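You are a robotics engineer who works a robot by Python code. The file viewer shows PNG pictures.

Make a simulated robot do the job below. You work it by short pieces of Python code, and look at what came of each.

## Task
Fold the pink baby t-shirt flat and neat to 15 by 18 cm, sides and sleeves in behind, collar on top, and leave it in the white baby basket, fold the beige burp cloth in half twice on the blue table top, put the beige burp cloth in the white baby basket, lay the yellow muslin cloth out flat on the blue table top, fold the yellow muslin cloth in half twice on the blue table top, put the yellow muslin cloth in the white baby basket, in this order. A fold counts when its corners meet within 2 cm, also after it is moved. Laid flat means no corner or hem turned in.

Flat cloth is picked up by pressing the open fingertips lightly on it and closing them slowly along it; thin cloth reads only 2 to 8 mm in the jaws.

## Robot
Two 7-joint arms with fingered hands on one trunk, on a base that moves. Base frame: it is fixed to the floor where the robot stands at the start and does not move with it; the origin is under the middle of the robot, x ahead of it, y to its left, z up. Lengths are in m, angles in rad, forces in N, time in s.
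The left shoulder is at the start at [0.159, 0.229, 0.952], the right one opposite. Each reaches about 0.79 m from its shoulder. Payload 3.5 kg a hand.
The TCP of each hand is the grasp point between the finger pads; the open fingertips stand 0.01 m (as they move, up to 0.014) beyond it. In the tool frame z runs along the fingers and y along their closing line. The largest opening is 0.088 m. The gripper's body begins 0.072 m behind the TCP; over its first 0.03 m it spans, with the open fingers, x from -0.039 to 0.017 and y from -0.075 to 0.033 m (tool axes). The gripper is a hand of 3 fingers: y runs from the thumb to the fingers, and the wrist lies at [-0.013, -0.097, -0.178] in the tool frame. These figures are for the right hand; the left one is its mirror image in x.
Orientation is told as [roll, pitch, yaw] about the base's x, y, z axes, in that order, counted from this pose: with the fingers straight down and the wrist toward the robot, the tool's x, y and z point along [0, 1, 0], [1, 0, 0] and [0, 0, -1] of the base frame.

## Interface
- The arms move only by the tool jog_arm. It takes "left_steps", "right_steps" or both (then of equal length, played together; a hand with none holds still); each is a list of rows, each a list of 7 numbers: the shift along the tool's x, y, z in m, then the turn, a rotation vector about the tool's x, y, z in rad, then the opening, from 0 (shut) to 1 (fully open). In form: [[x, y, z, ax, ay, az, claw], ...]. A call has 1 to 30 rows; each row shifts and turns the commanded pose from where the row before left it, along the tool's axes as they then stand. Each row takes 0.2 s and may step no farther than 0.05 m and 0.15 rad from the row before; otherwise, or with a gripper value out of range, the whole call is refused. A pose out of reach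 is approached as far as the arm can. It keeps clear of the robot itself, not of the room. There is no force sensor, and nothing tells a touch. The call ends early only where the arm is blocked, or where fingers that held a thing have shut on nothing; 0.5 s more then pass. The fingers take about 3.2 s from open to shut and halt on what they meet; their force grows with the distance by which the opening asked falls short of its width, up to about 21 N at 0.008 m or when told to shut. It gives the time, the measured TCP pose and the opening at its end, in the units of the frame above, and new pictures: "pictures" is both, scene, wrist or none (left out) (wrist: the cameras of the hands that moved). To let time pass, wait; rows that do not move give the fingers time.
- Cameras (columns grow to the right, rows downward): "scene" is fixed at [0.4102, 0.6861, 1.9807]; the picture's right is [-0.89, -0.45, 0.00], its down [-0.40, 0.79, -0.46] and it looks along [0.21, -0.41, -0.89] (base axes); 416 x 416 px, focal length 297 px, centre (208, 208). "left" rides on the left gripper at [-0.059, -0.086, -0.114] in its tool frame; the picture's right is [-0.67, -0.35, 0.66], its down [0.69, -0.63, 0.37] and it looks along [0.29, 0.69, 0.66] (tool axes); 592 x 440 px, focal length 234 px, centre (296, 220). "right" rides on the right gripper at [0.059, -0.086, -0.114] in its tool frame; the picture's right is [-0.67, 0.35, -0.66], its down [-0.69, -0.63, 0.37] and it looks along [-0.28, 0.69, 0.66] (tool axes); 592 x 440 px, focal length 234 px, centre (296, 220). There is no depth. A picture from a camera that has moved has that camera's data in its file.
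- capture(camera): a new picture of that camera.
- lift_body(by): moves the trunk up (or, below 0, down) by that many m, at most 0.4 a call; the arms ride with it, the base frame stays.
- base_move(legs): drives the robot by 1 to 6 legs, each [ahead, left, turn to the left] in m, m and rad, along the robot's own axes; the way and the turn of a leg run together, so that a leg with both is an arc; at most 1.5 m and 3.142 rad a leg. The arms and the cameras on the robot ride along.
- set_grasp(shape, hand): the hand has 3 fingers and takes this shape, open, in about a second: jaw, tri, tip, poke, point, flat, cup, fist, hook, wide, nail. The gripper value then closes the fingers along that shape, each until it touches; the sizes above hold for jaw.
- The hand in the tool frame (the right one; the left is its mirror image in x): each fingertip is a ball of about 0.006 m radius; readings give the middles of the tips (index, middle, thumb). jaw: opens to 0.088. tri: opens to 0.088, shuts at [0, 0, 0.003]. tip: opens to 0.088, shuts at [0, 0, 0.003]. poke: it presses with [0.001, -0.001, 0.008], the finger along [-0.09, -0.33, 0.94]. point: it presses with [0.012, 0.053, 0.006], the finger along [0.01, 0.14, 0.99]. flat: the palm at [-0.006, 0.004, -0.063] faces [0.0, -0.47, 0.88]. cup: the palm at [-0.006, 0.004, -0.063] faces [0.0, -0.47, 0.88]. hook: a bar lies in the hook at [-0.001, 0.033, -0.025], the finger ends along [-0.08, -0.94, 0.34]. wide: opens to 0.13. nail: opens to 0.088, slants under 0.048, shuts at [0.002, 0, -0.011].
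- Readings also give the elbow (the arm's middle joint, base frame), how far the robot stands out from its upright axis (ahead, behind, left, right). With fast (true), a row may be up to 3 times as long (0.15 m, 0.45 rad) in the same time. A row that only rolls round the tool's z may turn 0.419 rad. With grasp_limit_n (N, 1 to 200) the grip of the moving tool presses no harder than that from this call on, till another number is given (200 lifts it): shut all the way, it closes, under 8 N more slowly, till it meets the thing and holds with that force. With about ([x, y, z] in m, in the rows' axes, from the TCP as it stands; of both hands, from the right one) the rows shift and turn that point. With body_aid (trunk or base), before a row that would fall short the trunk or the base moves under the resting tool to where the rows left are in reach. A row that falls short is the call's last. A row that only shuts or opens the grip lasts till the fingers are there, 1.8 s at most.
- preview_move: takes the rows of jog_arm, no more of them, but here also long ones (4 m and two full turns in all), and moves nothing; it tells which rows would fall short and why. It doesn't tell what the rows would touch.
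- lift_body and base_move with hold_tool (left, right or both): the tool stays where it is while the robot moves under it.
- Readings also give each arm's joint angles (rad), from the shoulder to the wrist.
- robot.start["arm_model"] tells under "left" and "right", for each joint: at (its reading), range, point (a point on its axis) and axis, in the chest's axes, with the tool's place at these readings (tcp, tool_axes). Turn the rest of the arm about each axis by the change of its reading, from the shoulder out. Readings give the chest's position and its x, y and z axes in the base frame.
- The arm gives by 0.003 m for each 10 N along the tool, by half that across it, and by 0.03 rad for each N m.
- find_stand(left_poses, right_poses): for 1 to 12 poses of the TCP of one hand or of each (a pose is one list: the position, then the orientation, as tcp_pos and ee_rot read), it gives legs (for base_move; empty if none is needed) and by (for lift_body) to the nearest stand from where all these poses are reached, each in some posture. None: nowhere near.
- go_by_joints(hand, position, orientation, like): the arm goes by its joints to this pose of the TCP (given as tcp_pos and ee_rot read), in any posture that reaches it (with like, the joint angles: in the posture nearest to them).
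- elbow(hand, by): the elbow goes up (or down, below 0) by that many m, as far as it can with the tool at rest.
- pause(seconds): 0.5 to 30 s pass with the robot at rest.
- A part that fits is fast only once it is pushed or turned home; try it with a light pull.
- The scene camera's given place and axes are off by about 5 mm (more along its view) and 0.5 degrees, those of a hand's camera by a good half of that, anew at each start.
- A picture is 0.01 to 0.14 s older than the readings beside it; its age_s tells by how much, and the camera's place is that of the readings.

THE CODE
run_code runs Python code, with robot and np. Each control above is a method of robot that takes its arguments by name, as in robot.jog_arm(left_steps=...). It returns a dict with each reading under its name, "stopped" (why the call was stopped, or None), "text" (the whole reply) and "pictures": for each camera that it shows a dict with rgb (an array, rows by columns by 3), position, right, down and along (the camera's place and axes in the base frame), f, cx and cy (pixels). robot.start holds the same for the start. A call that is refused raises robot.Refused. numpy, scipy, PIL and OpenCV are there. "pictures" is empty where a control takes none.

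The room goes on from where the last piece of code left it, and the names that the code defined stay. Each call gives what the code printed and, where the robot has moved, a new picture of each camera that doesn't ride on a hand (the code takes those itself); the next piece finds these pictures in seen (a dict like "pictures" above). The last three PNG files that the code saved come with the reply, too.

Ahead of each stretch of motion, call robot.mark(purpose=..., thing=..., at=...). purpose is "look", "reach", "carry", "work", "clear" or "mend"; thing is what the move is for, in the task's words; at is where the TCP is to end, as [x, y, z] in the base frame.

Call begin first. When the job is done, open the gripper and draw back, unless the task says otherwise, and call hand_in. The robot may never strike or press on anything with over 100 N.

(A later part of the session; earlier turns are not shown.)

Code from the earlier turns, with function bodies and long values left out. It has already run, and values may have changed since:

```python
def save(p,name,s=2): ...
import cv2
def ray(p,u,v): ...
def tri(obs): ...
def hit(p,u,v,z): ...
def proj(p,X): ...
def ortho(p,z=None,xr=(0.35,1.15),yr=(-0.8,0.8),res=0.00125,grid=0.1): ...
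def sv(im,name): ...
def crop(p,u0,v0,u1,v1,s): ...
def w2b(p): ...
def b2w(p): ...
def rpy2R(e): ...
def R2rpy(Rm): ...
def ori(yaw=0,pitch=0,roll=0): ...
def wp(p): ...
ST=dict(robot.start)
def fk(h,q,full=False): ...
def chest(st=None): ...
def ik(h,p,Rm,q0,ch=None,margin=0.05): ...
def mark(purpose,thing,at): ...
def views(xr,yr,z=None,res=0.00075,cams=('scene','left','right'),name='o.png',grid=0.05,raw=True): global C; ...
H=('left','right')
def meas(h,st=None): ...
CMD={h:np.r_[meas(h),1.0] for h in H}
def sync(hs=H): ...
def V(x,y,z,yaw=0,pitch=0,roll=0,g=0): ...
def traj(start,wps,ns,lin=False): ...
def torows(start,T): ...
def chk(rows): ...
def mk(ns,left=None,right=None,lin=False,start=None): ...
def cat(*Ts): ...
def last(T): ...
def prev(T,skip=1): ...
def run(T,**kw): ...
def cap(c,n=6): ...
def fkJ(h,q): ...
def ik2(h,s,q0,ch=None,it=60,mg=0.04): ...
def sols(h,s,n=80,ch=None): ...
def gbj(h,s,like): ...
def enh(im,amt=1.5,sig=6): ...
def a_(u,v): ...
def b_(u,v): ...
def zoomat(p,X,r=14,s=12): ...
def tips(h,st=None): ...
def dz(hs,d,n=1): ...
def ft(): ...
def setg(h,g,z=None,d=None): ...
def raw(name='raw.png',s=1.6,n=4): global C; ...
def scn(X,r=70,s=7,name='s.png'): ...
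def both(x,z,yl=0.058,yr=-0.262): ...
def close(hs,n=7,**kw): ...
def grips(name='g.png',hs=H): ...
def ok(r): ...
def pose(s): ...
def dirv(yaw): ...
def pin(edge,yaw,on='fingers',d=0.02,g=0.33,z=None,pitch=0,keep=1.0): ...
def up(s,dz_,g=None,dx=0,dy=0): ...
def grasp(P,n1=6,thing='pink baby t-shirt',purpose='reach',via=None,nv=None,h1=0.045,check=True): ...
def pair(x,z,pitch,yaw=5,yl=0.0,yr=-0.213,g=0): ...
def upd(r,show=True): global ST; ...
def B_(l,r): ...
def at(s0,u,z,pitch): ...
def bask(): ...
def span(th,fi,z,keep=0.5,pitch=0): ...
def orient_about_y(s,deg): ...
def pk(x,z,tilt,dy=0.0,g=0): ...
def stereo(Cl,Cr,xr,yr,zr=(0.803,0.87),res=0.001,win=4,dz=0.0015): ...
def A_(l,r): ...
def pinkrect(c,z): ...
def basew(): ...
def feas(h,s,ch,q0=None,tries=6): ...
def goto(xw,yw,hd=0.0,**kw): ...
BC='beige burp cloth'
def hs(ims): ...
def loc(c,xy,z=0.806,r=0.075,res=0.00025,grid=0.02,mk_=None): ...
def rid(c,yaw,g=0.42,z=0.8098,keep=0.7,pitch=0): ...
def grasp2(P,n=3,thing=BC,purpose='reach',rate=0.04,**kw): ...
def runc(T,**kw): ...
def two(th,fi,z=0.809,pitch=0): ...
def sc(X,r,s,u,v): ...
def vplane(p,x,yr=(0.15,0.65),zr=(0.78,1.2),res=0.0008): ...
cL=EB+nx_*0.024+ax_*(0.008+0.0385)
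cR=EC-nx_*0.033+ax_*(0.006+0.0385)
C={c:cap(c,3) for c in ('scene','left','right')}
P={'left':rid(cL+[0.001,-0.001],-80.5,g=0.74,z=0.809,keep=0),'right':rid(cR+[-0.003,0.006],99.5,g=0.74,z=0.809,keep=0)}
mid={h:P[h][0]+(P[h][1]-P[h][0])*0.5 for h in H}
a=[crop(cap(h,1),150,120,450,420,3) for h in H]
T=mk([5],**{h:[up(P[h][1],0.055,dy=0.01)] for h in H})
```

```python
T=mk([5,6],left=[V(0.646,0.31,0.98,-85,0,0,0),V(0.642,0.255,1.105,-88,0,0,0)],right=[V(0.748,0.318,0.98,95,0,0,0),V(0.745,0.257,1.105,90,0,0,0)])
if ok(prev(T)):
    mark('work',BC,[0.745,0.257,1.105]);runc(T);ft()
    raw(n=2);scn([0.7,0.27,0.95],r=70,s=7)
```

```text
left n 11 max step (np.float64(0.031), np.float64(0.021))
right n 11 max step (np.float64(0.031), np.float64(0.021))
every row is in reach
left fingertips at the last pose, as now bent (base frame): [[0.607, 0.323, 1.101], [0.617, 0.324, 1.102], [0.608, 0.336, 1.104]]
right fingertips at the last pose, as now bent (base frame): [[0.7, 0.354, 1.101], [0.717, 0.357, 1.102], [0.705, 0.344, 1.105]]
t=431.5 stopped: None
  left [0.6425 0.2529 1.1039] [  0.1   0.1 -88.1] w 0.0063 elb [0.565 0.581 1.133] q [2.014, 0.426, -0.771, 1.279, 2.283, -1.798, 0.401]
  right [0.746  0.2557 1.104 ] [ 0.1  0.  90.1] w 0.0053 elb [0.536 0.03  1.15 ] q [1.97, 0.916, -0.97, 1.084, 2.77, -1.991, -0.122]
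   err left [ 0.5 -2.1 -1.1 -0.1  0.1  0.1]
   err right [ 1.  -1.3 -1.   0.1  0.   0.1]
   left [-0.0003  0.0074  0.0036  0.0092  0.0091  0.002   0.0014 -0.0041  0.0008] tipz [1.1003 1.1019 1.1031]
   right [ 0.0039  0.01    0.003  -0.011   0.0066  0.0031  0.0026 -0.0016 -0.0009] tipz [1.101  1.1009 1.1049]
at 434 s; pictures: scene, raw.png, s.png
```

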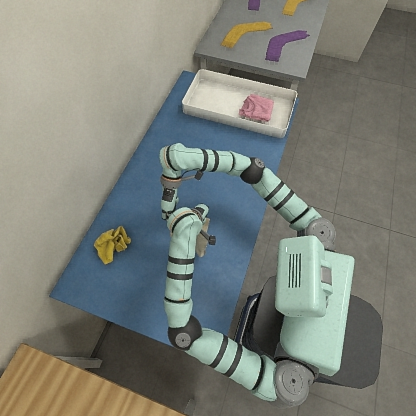

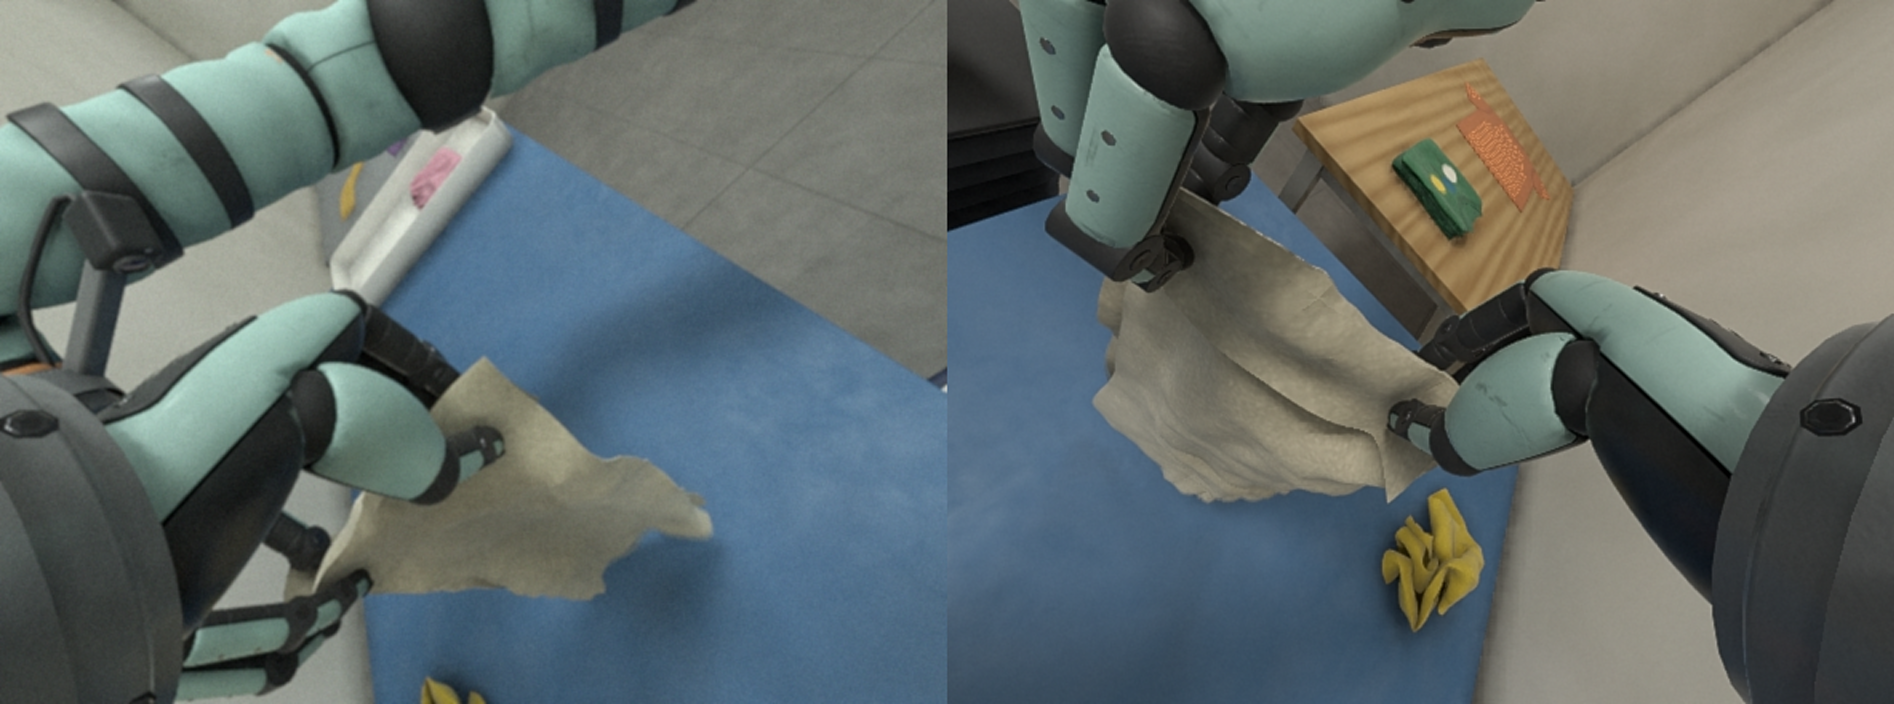

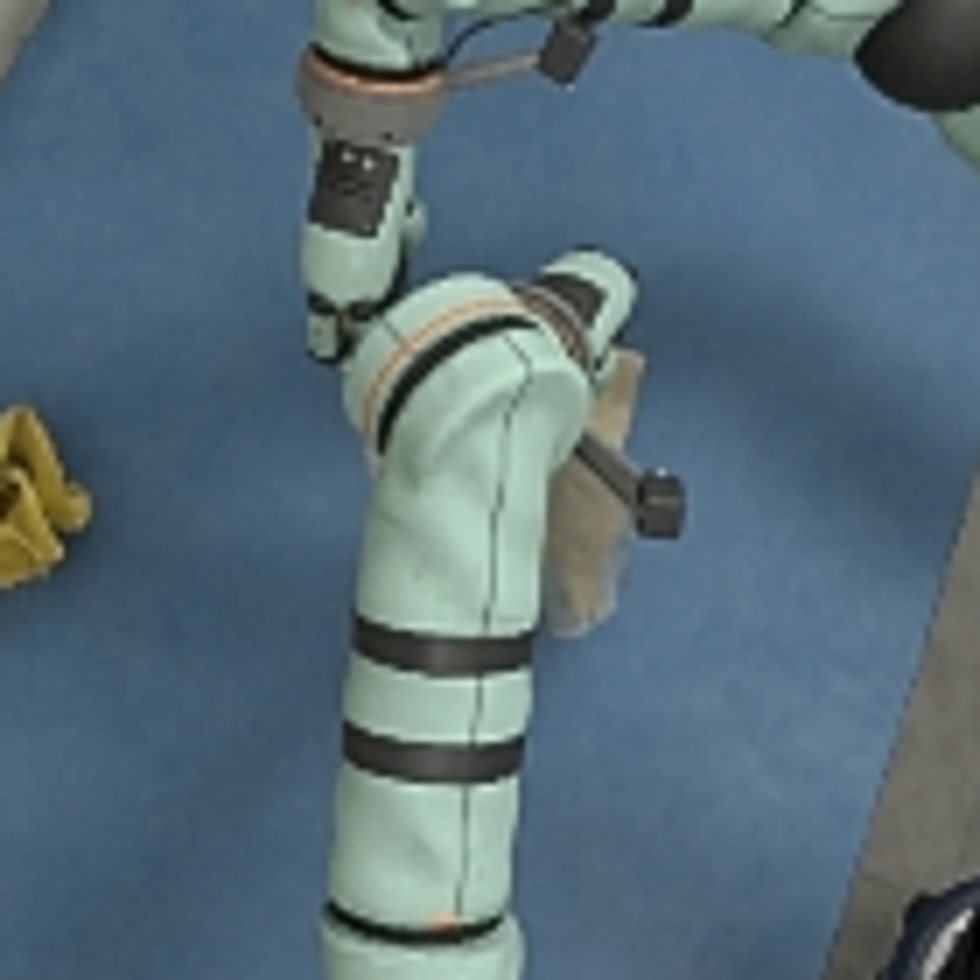

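```python
C={c:cap(c,3) for c in ('scene','left','right')}
sv(np.hstack([enh(crop(C['left'],280,220,480,420,4)),enh(crop(C['right'],60,140,260,340,4))]),'g.png');scn([0.7,0.27,0.95],r=70,s=7)
print(tri([(C['left'],705/1.6,535/1.6),sc([0.7,0.27,0.95],70,7,578,635)]))
for z in (0.81,0.83,0.85): print(z,hit(C['left'],708/1.6,532/1.6,z),hit(C['left'],600/1.6,595/1.6,z),hit(C['right'],(1095-947)/1.6,402/1.6,z),hit(C['right'],(1205-947)/1.6,498/1.6,z))
```

```text
(array([0.6529, 0.2802, 0.7873]), [0.0024, 0.0024])
0.81 [0.6478 0.2818 0.81  ] [0.7679 0.2814 0.81  ] [0.6213 0.2678 0.81  ] [0.7448 0.2559 0.81  ]
0.83 [0.6445 0.2844 0.83  ] [0.7587 0.2841 0.83  ] [0.6246 0.263  0.83  ] [0.742  0.2518 0.83  ]
0.85 [0.6412 0.2871 0.85  ] [0.7496 0.2868 0.85  ] [0.6278 0.2583 0.85  ] [0.7393 0.2476 0.85  ]
at 434 s; pictures: g.png, s.png
```

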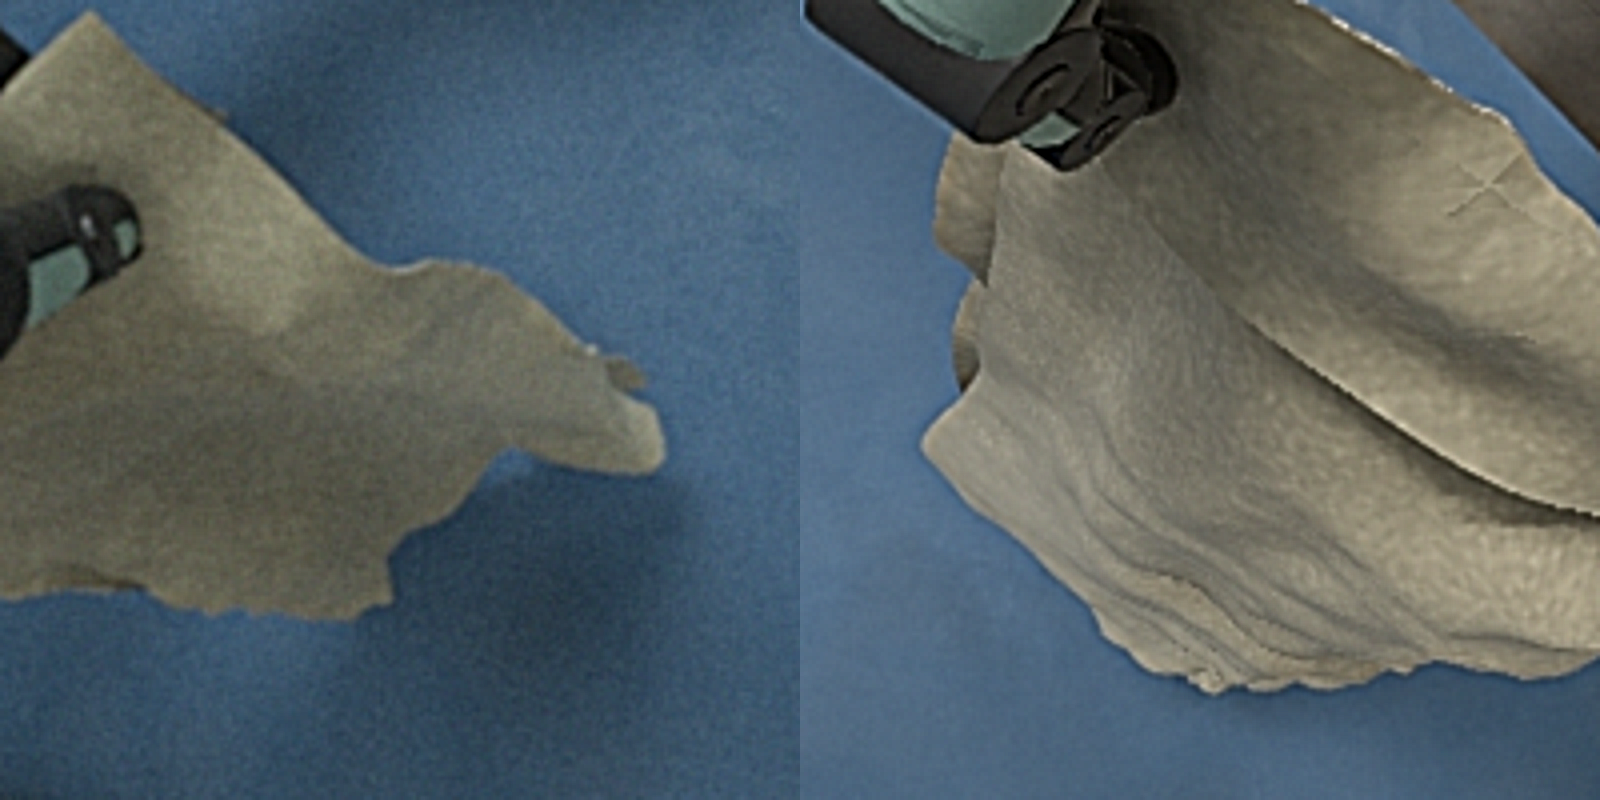

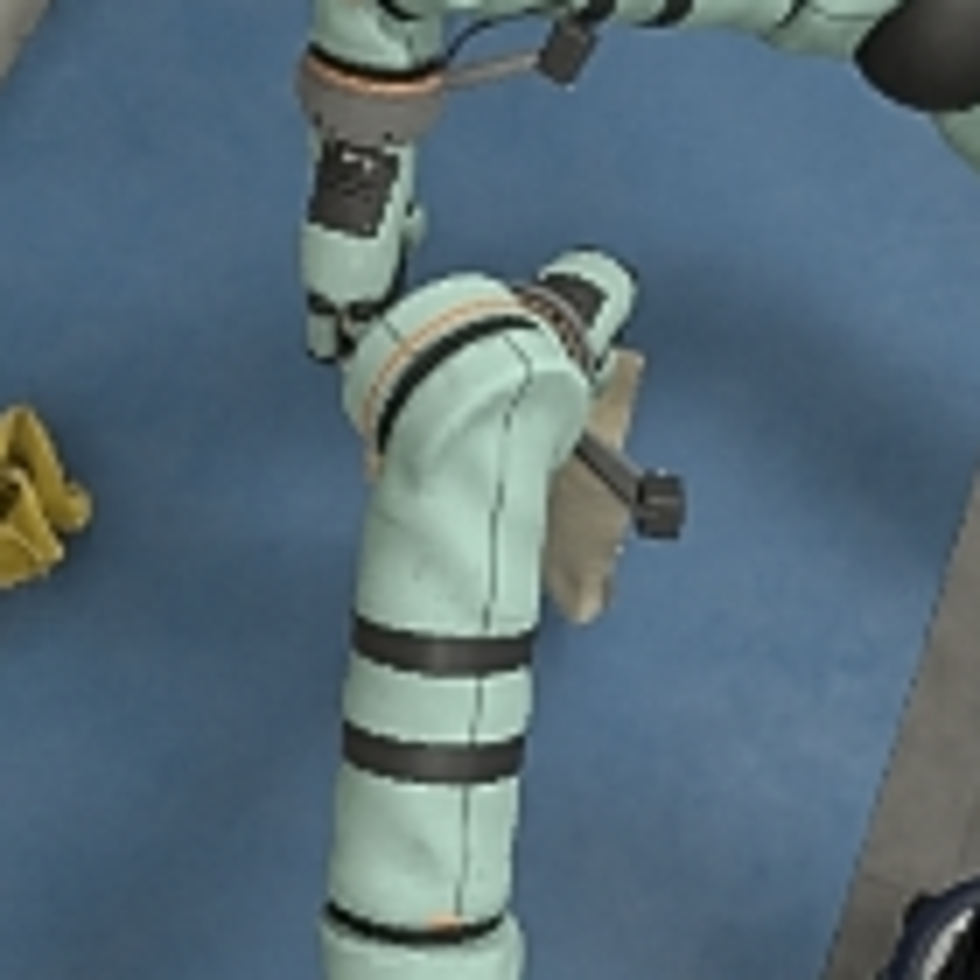

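```python
T=mk([2,3,2,3],left=[V(0.638,0.295,1.075,-89,0,0,0),V(0.632,0.385,1.035,-90,0,0,0),V(0.63,0.44,0.99,-90,0,0,0),V(0.63,0.495,0.925,-90,0,0,0)],
 right=[V(0.741,0.296,1.075,90,0,0,0),V(0.735,0.385,1.035,90,0,0,0),V(0.733,0.44,0.99,90,0,0,0),V(0.733,0.495,0.925,90,0,0,0)])
if ok(prev(T)):
    mark('work',BC,[0.733,0.495,0.925]);runc(T);ft()
    raw(n=2);sv(hs([ortho(C[c],z=0.806,xr=(0.55,0.85),yr=(0.25,0.6),res=0.0006,grid=0.05) for c in ('scene','left','right')]),'o.png')
```

```text
left n 10 max step (np.float64(0.036), np.float64(0.01))
right n 10 max step (np.float64(0.036), np.float64(0.0))
every row is in reach
left fingertips at the last pose, as now bent (base frame): [[0.565, 0.56, 0.921], [0.575, 0.56, 0.922], [0.567, 0.572, 0.924]]
right fingertips at the last pose, as now bent (base frame): [[0.66, 0.589, 0.92], [0.677, 0.589, 0.921], [0.667, 0.581, 0.925]]
t=437.1 stopped: None
  left [0.6306 0.4956 0.9242] [ -0.2  -0.2 -90.1] w 0.0063 elb [0.493 0.805 0.978] q [1.204, 0.993, -0.504, 1.963, 2.29, -1.756, 0.11]
  right [0.734  0.4948 0.9245] [ 0.1  0.1 90.1] w 0.0023 elb [0.572 0.17  1.06 ] q [1.819, 0.379, -1.073, 1.051, 2.197, -1.41, -0.176]
   err left [ 0.6  0.6 -0.8 -0.1 -0.2 -0.2]
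   err right [ 1.  -0.2 -0.5  0.1  0.1  0.1]
   left [-0.0003  0.0074  0.0036  0.0092  0.0091  0.002   0.0014 -0.0041  0.0008] tipz [0.9206 0.9222 0.9234]
   right [ 0.0065  0.009   0.0037 -0.0099  0.0072  0.0027  0.0015  0.0001 -0.0009] tipz [0.9208 0.9218 0.9254]
at 437 s; pictures: scene, raw.png, o.png
```

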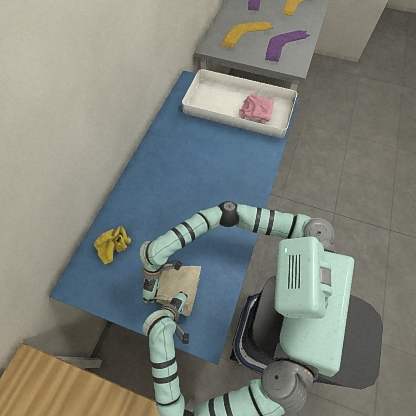

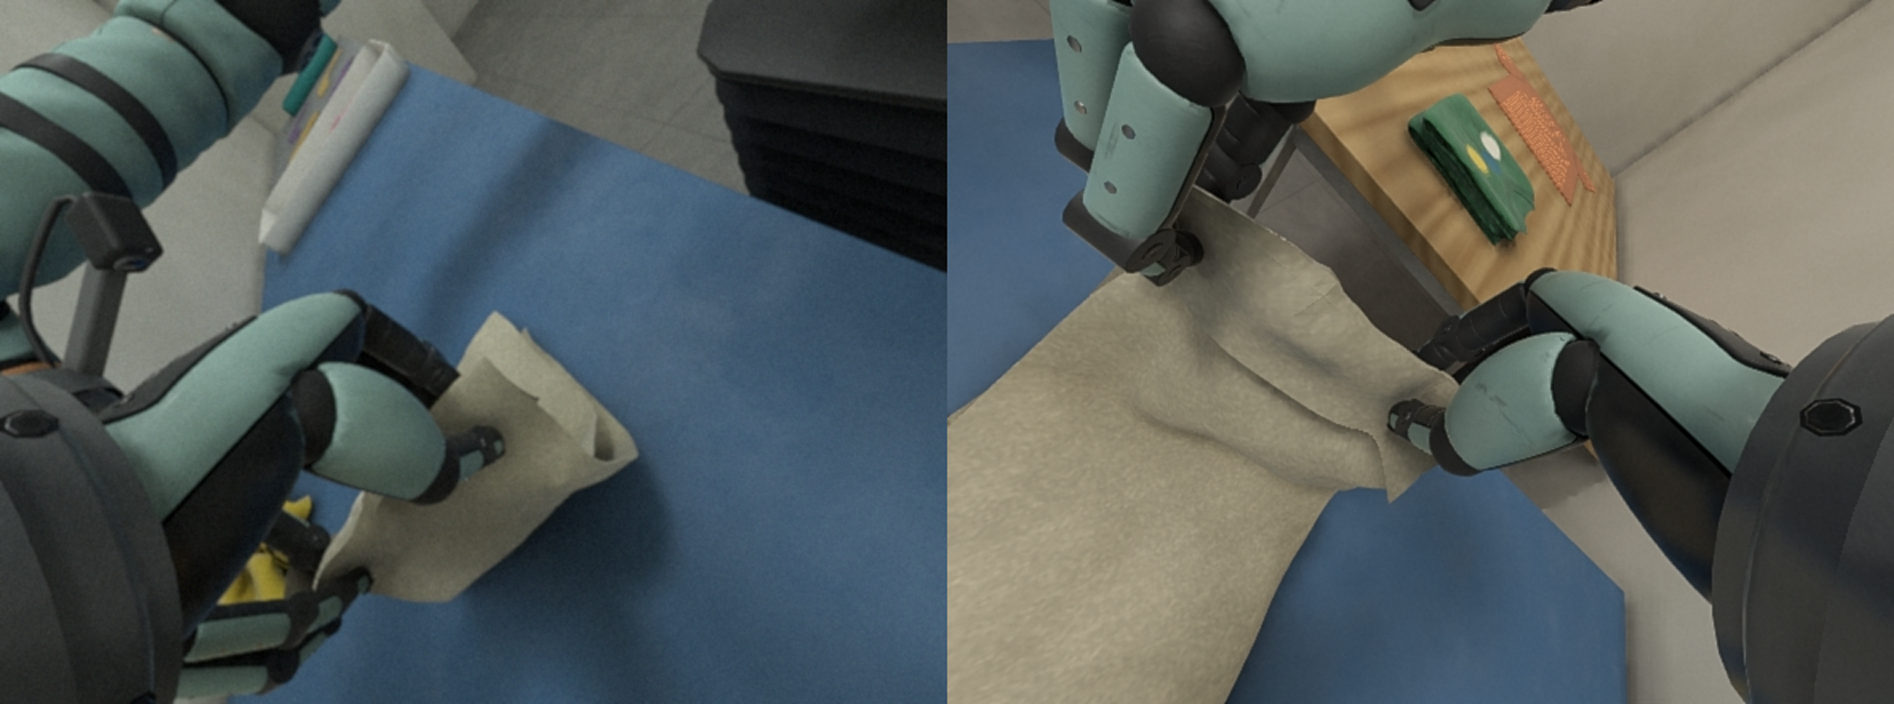

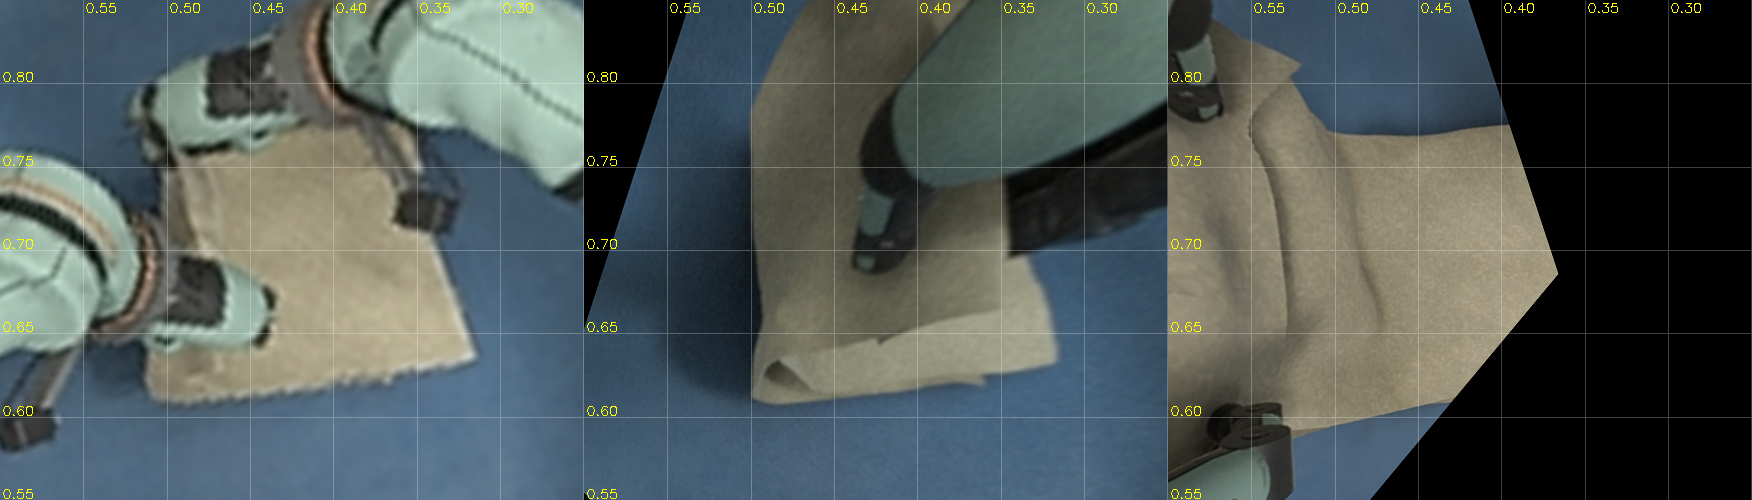

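```python
C={c:cap(c,6) for c in ('scene','left','right')}
sv(enh(crop(C['left'],275,175,415,315,7)),'g.png');scn([0.68,0.40,0.81],r=35,s=12)
```

```text
at 437 s; pictures: g.png, s.png
```

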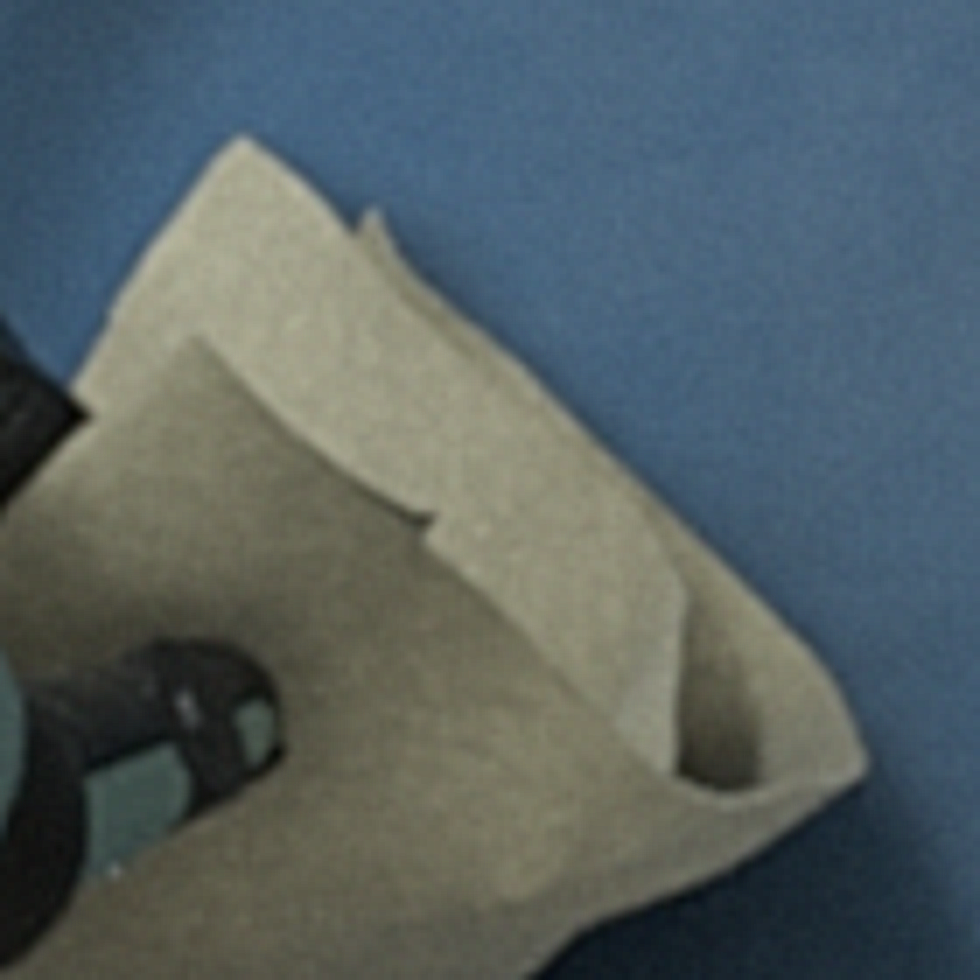

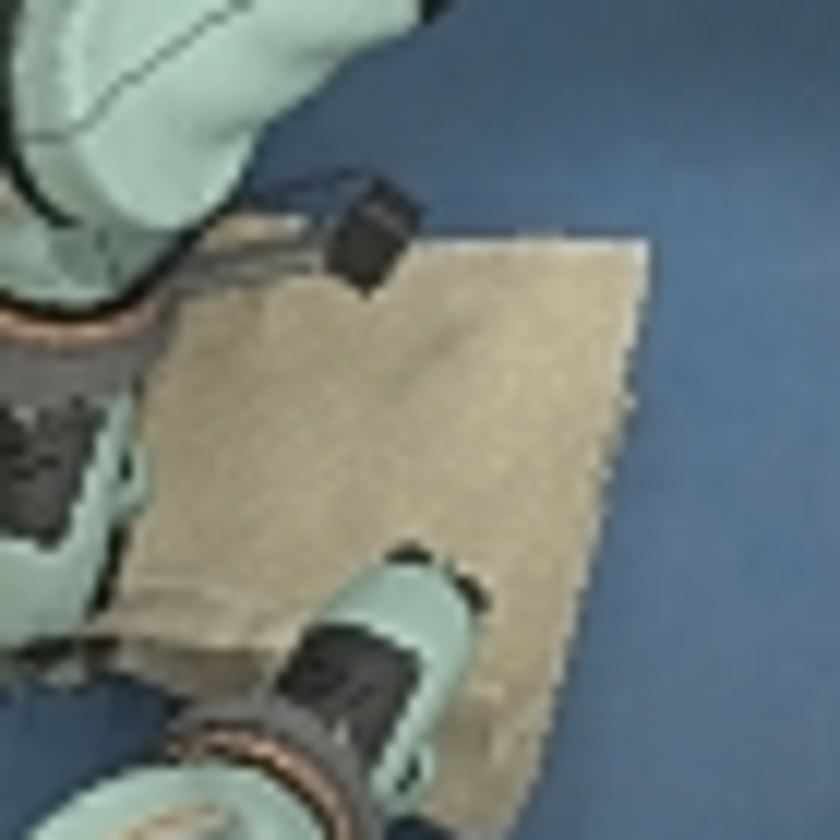

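```python
T=mk([5,2,2,3,2,3],left=[V(0.63,0.485,1.07,-90,0,0,0),V(0.63,0.49,1.105,-90,0,0,0),V(0.63,0.455,1.078,-90,0,0,0),V(0.63,0.37,1.035,-90,0,0,0),V(0.63,0.315,0.985,-90,0,0,0),V(0.63,0.26,0.915,-90,0,0,0)],
 right=[V(0.733,0.485,1.07,90,0,0,0),V(0.733,0.49,1.105,90,0,0,0),V(0.733,0.455,1.078,90,0,0,0),V(0.733,0.37,1.035,90,0,0,0),V(0.733,0.315,0.985,90,0,0,0),V(0.733,0.26,0.915,90,0,0,0)])
if ok(prev(T)):
    mark('mend',BC,[0.733,0.26,0.915]);runc(T);ft()
    raw(n=3);sv(hs([ortho(C[c],z=0.806,xr=(0.55,0.85),yr=(0.18,0.53),res=0.0006,grid=0.05) for c in ('scene','left','right')]),'o.png')
```

```text
left n 17 max step (np.float64(0.038), np.float64(0.0))
right n 17 max step (np.float64(0.038), np.float64(0.0))
every row is in reach
left fingertips at the last pose, as now bent (base frame): [[0.594, 0.327, 0.911], [0.604, 0.327, 0.912], [0.595, 0.339, 0.914]]
right fingertips at the last pose, as now bent (base frame): [[0.688, 0.356, 0.91], [0.705, 0.356, 0.911], [0.695, 0.348, 0.915]]
t=441.6 stopped: None
  left [0.6309 0.2591 0.9145] [ -0.2  -0.1 -90.1] w 0.0063 elb [0.568 0.614 0.988] q [1.557, 0.4, -0.829, 1.613, 1.888, -1.602, 0.321]
  right [0.7337 0.26   0.914 ] [ 0.   0.1 90.1] w 0.0023 elb [ 0.527 -0.014  1.025] q [1.482, 0.934, -0.834, 1.47, 2.354, -1.632, -0.274]
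   err left [ 0.9 -0.9 -0.5 -0.1 -0.1 -0.2]
   err right [ 0.7  0.  -1.   0.1  0.1  0. ]
   left [-0.0003  0.0074  0.0036  0.0092  0.0091  0.002   0.0014 -0.0041  0.0008] tipz [0.9109 0.9125 0.9137]
   right [ 0.0065  0.009   0.0037 -0.0099  0.0072  0.0027  0.0014  0.0011 -0.001 ] tipz [0.9103 0.9113 0.915 ]
at 442 s; pictures: scene, raw.png, o.png
```

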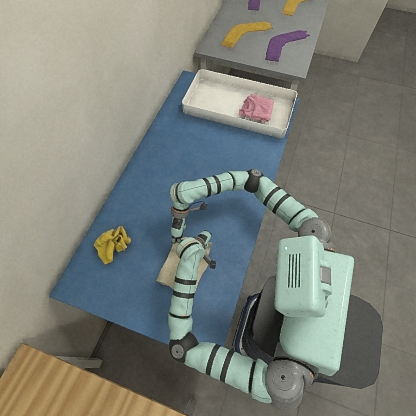

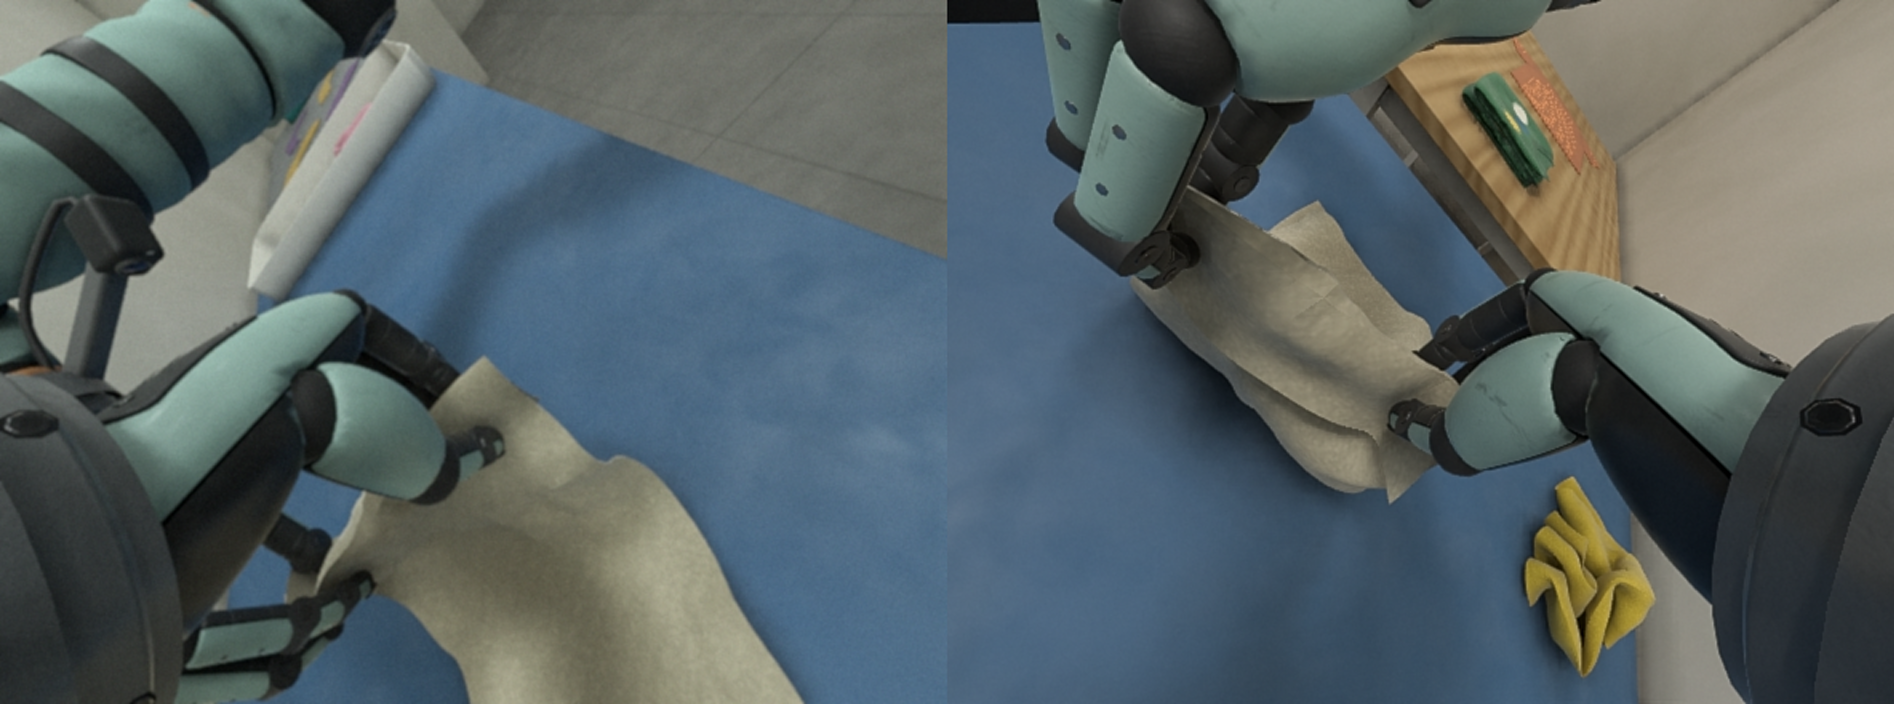

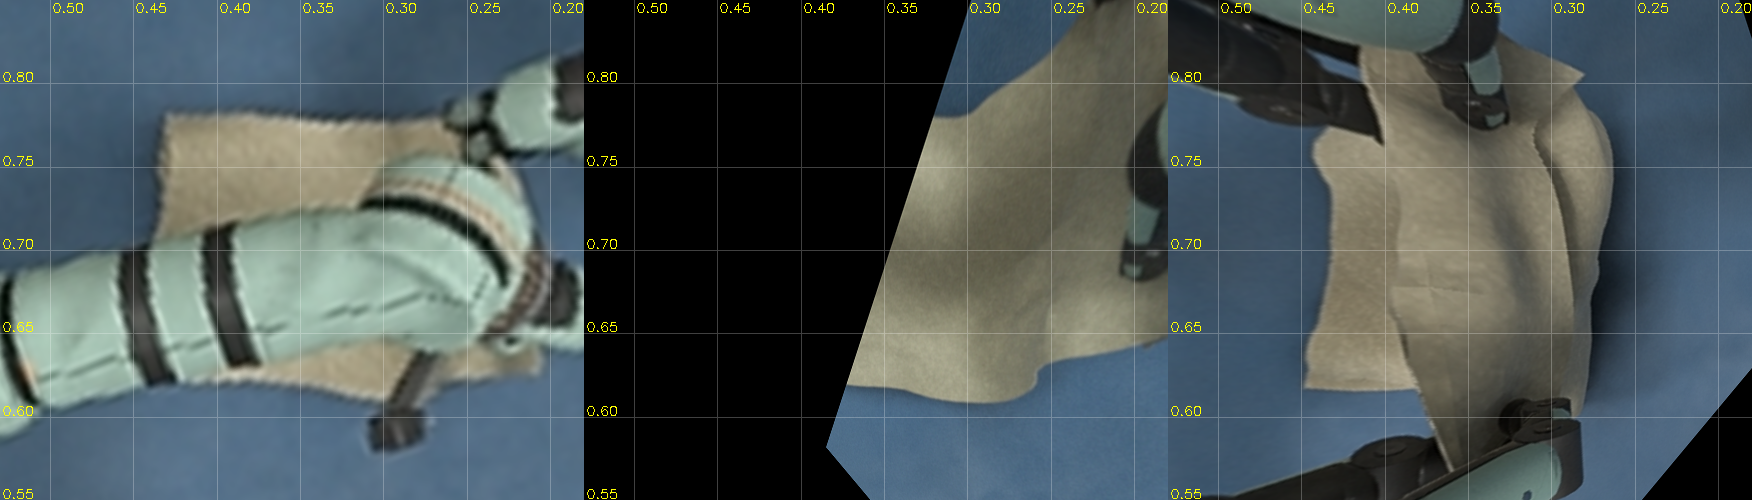

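```python
C={c:cap(c,8) for c in ('scene','left','right')}
sv(np.hstack([enh(crop(C['right'],190,110,290,210,9)),enh(crop(C['left'],360,270,530,440,5))[:900]]) if False else hs([enh(crop(C['right'],190,110,290,210,9)),enh(crop(C['left'],360,270,530,440,5))]),'g.png')
```

```text
at 442 s; pictures: g.png
```

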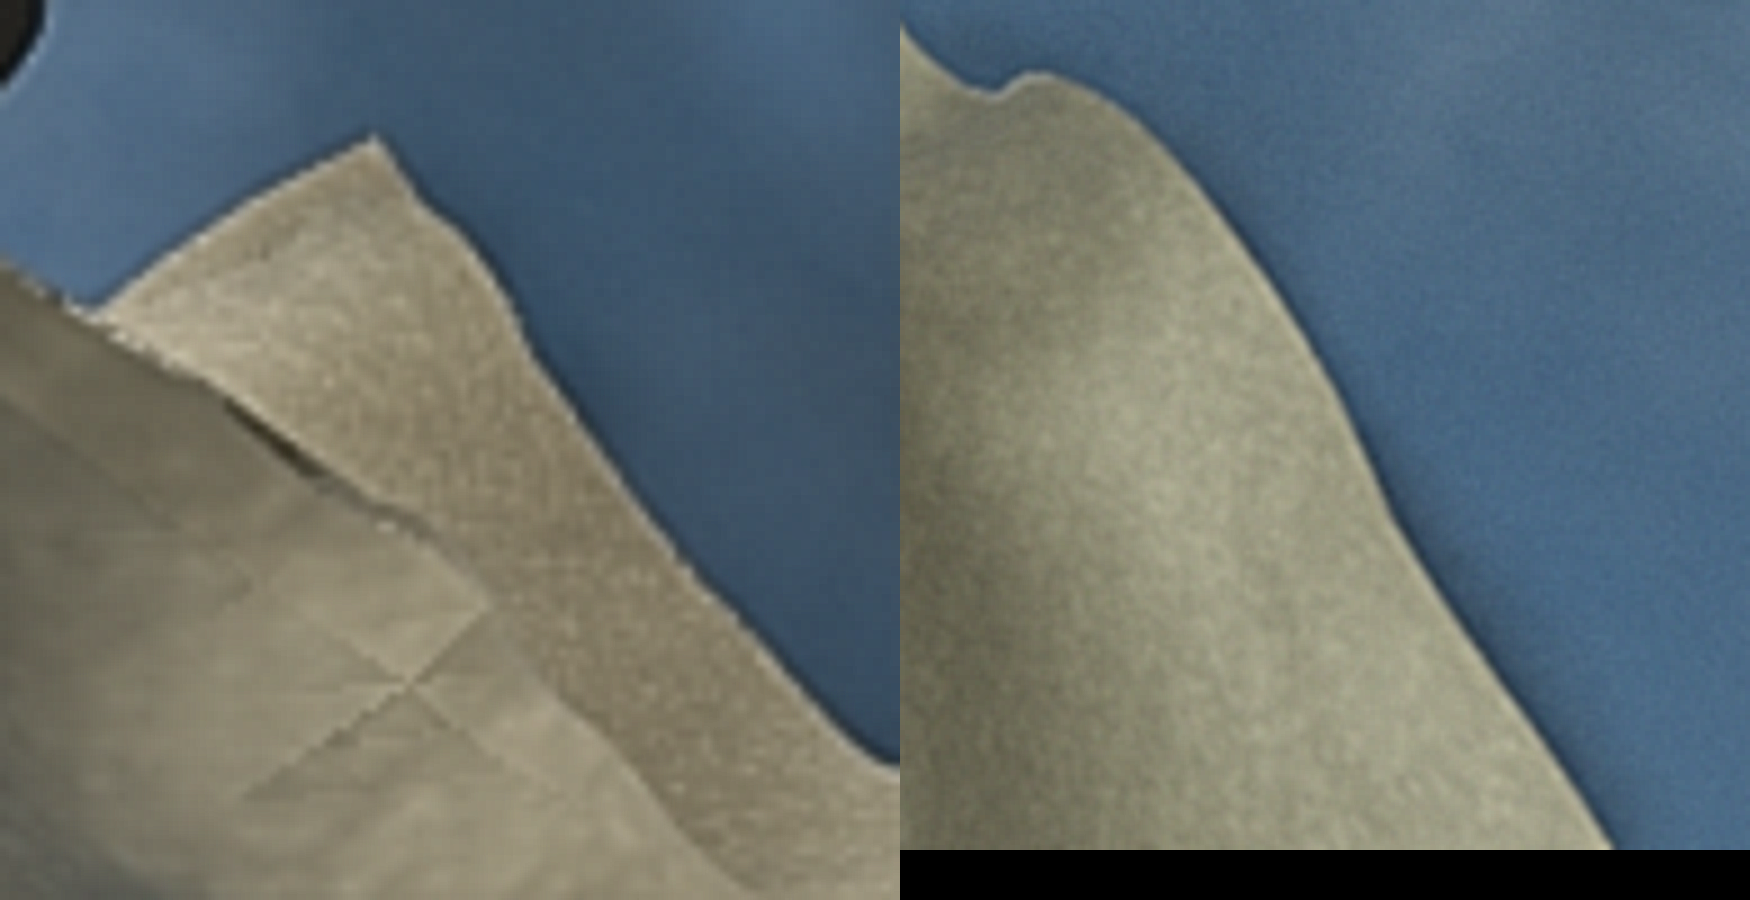

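```python
T=mk([2,3,3],left=[V(0.632,0.268,0.897,-90,0,0,0),V(0.636,0.305,0.875,-90,0,0,0),V(0.638,0.338,0.846,-90,0,0,0)],
 right=[V(0.735,0.266,0.897,90,0,0,0),V(0.739,0.299,0.875,90,0,0,0),V(0.741,0.329,0.846,90,0,0,0)])
if ok(prev(T)):
    mark('work',BC,[0.741,0.329,0.846]);runc(T);ft()
    raw(n=3);sv(hs([ortho(C[c],z=0.806,xr=(0.55,0.85),yr=(0.18,0.53),res=0.0006,grid=0.05) for c in ('scene','left','right')]),'o.png')
```

```text
left n 8 max step (np.float64(0.018), np.float64(0.0))
right n 8 max step (np.float64(0.017), np.float64(0.0))
every row is in reach
left fingertips at the last pose, as now bent (base frame): [[0.592, 0.405, 0.842], [0.602, 0.406, 0.843], [0.594, 0.418, 0.845]]
right fingertips at the last pose, as now bent (base frame): [[0.688, 0.426, 0.841], [0.705, 0.426, 0.842], [0.695, 0.418, 0.846]]
t=443.7 stopped: None
  left [0.6384 0.3381 0.8456] [ -0.2  -0.1 -90.1] w 0.0063 elb [0.542 0.688 0.937] q [1.314, 0.576, -0.806, 1.772, 1.847, -1.552, 0.169]
  right [0.7415 0.3299 0.8454] [ 0.   0.1 90.1] w 0.0023 elb [0.546 0.036 0.985] q [1.436, 0.723, -0.892, 1.381, 2.138, -1.491, -0.305]
   err left [ 0.4  0.1 -0.4 -0.1 -0.1 -0.2]
   err right [ 0.5  0.9 -0.6  0.1  0.1  0. ]
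   left [-0.0003  0.0074  0.0036  0.0092  0.0091  0.002   0.0014 -0.0041  0.0008] tipz [0.842  0.8436 0.8448]
   right [ 0.0065  0.009   0.0037 -0.0099  0.0072  0.0027  0.0014  0.0011 -0.001 ] tipz [0.8417 0.8427 0.8464]
at 444 s; pictures: scene, raw.png, o.png
```

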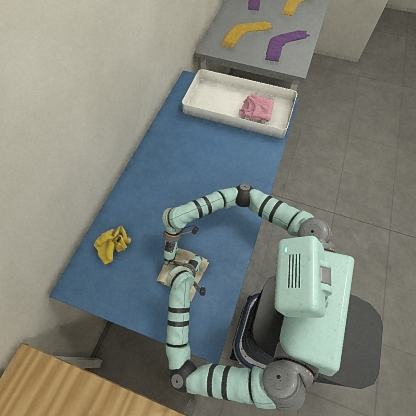

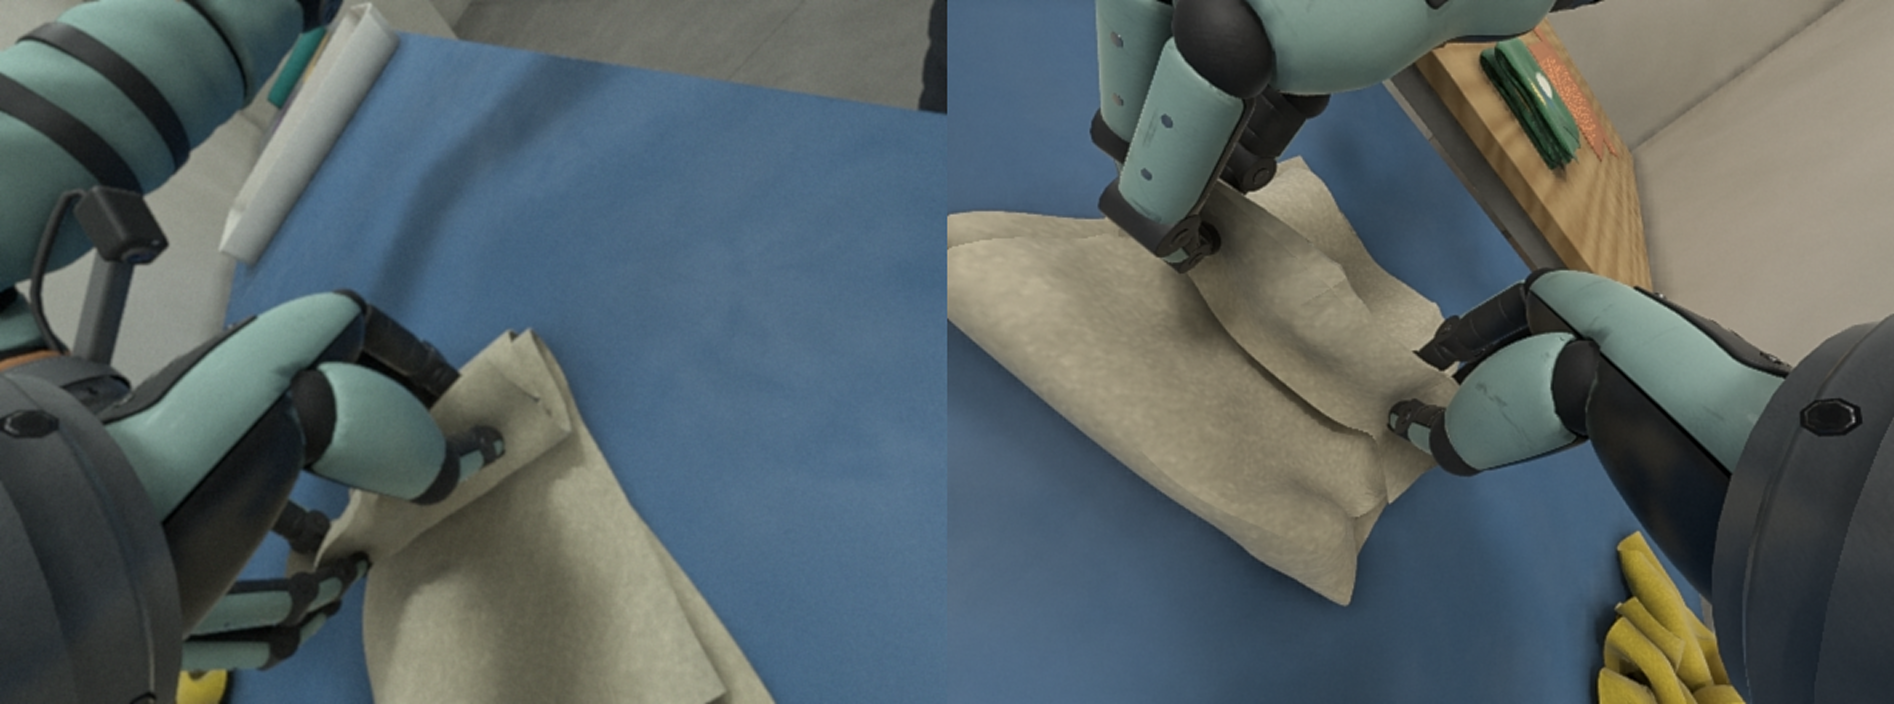

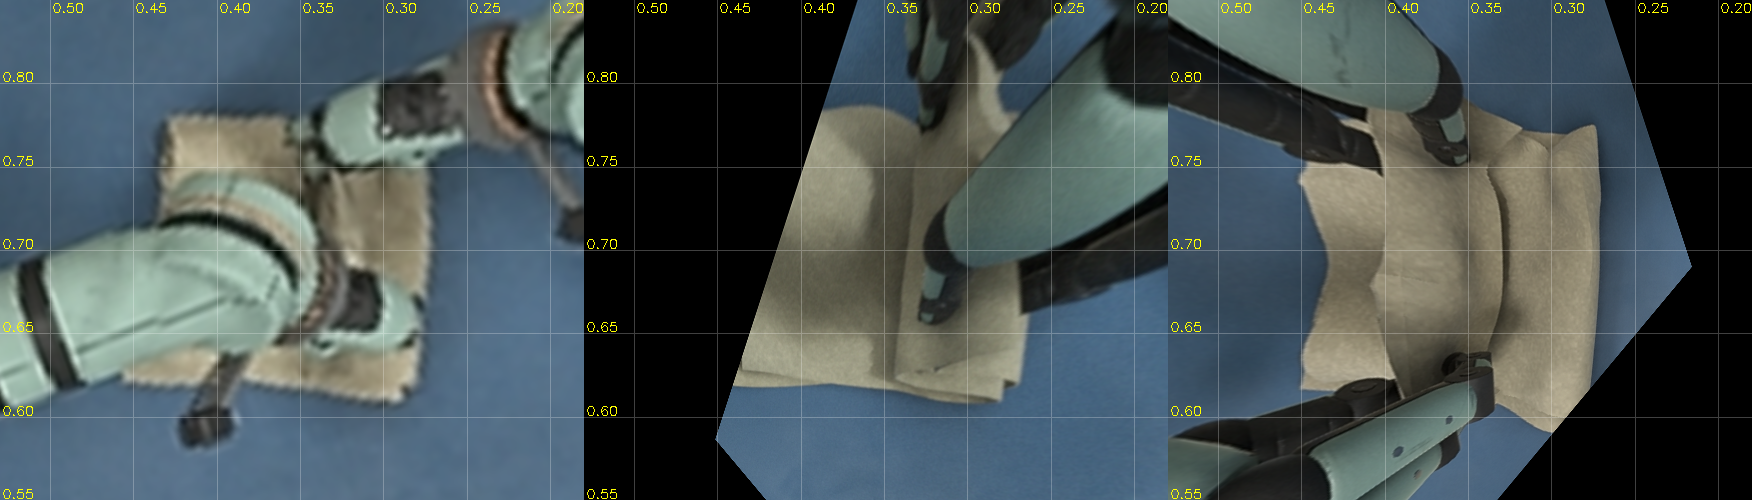

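```python
T=mk([3,9],left=[V(0.639,0.353,0.828,-90,0,0,0),V(0.639,0.381,0.829,-90,0,0,0.6)],right=[V(0.742,0.344,0.828,90,0,0,0),V(0.742,0.372,0.829,90,0,0,0.6)],lin=True)
if ok(prev(T)):
    mark('work',BC,[0.742,0.372,0.829]);runc(T);ft()
    raw(n=3);sv(hs([ortho(C[c],z=0.812,xr=(0.55,0.85),yr=(0.2,0.55),res=0.0006,grid=0.05) for c in ('scene','left','right')]),'o.png')
```

```text
left n 12 max step (np.float64(0.008), np.float64(0.0))
right n 12 max step (np.float64(0.008), np.float64(0.0))
every row is in reach
left fingertips at the last pose, as now bent (base frame): [[0.588, 0.448, 0.825], [0.598, 0.448, 0.826], [0.589, 0.46, 0.828]]
right fingertips at the last pose, as now bent (base frame): [[0.683, 0.468, 0.824], [0.701, 0.468, 0.825], [0.69, 0.461, 0.829]]
t=447.2 stopped: None
  left [0.6396 0.3804 0.8281] [ -0.2  -0.1 -90.1] w 0.0514 elb [0.523 0.721 0.922] q [1.211, 0.665, -0.756, 1.829, 1.868, -1.562, 0.096]
  right [0.7426 0.3723 0.8281] [ 0.   0.1 90.1] w 0.0525 elb [0.554 0.07  0.976] q [1.454, 0.607, -0.922, 1.309, 2.061, -1.442, -0.298]
   err left [ 0.6 -0.6 -0.9 -0.1 -0.1 -0.2]
   err right [ 0.6  0.3 -0.9  0.1  0.1  0. ]
   left [-0.0048  0.0319  0.003   0.0088  0.0321  0.0027 -0.0003 -0.0327  0.0027] tipz [0.8252 0.8254 0.8253]
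   right [ 0.0048  0.0317  0.0036 -0.0087  0.0322  0.004  -0.0005 -0.0332  0.0034] tipz [0.8244 0.824  0.8248]
at 447 s; pictures: scene, raw.png, o.png
```

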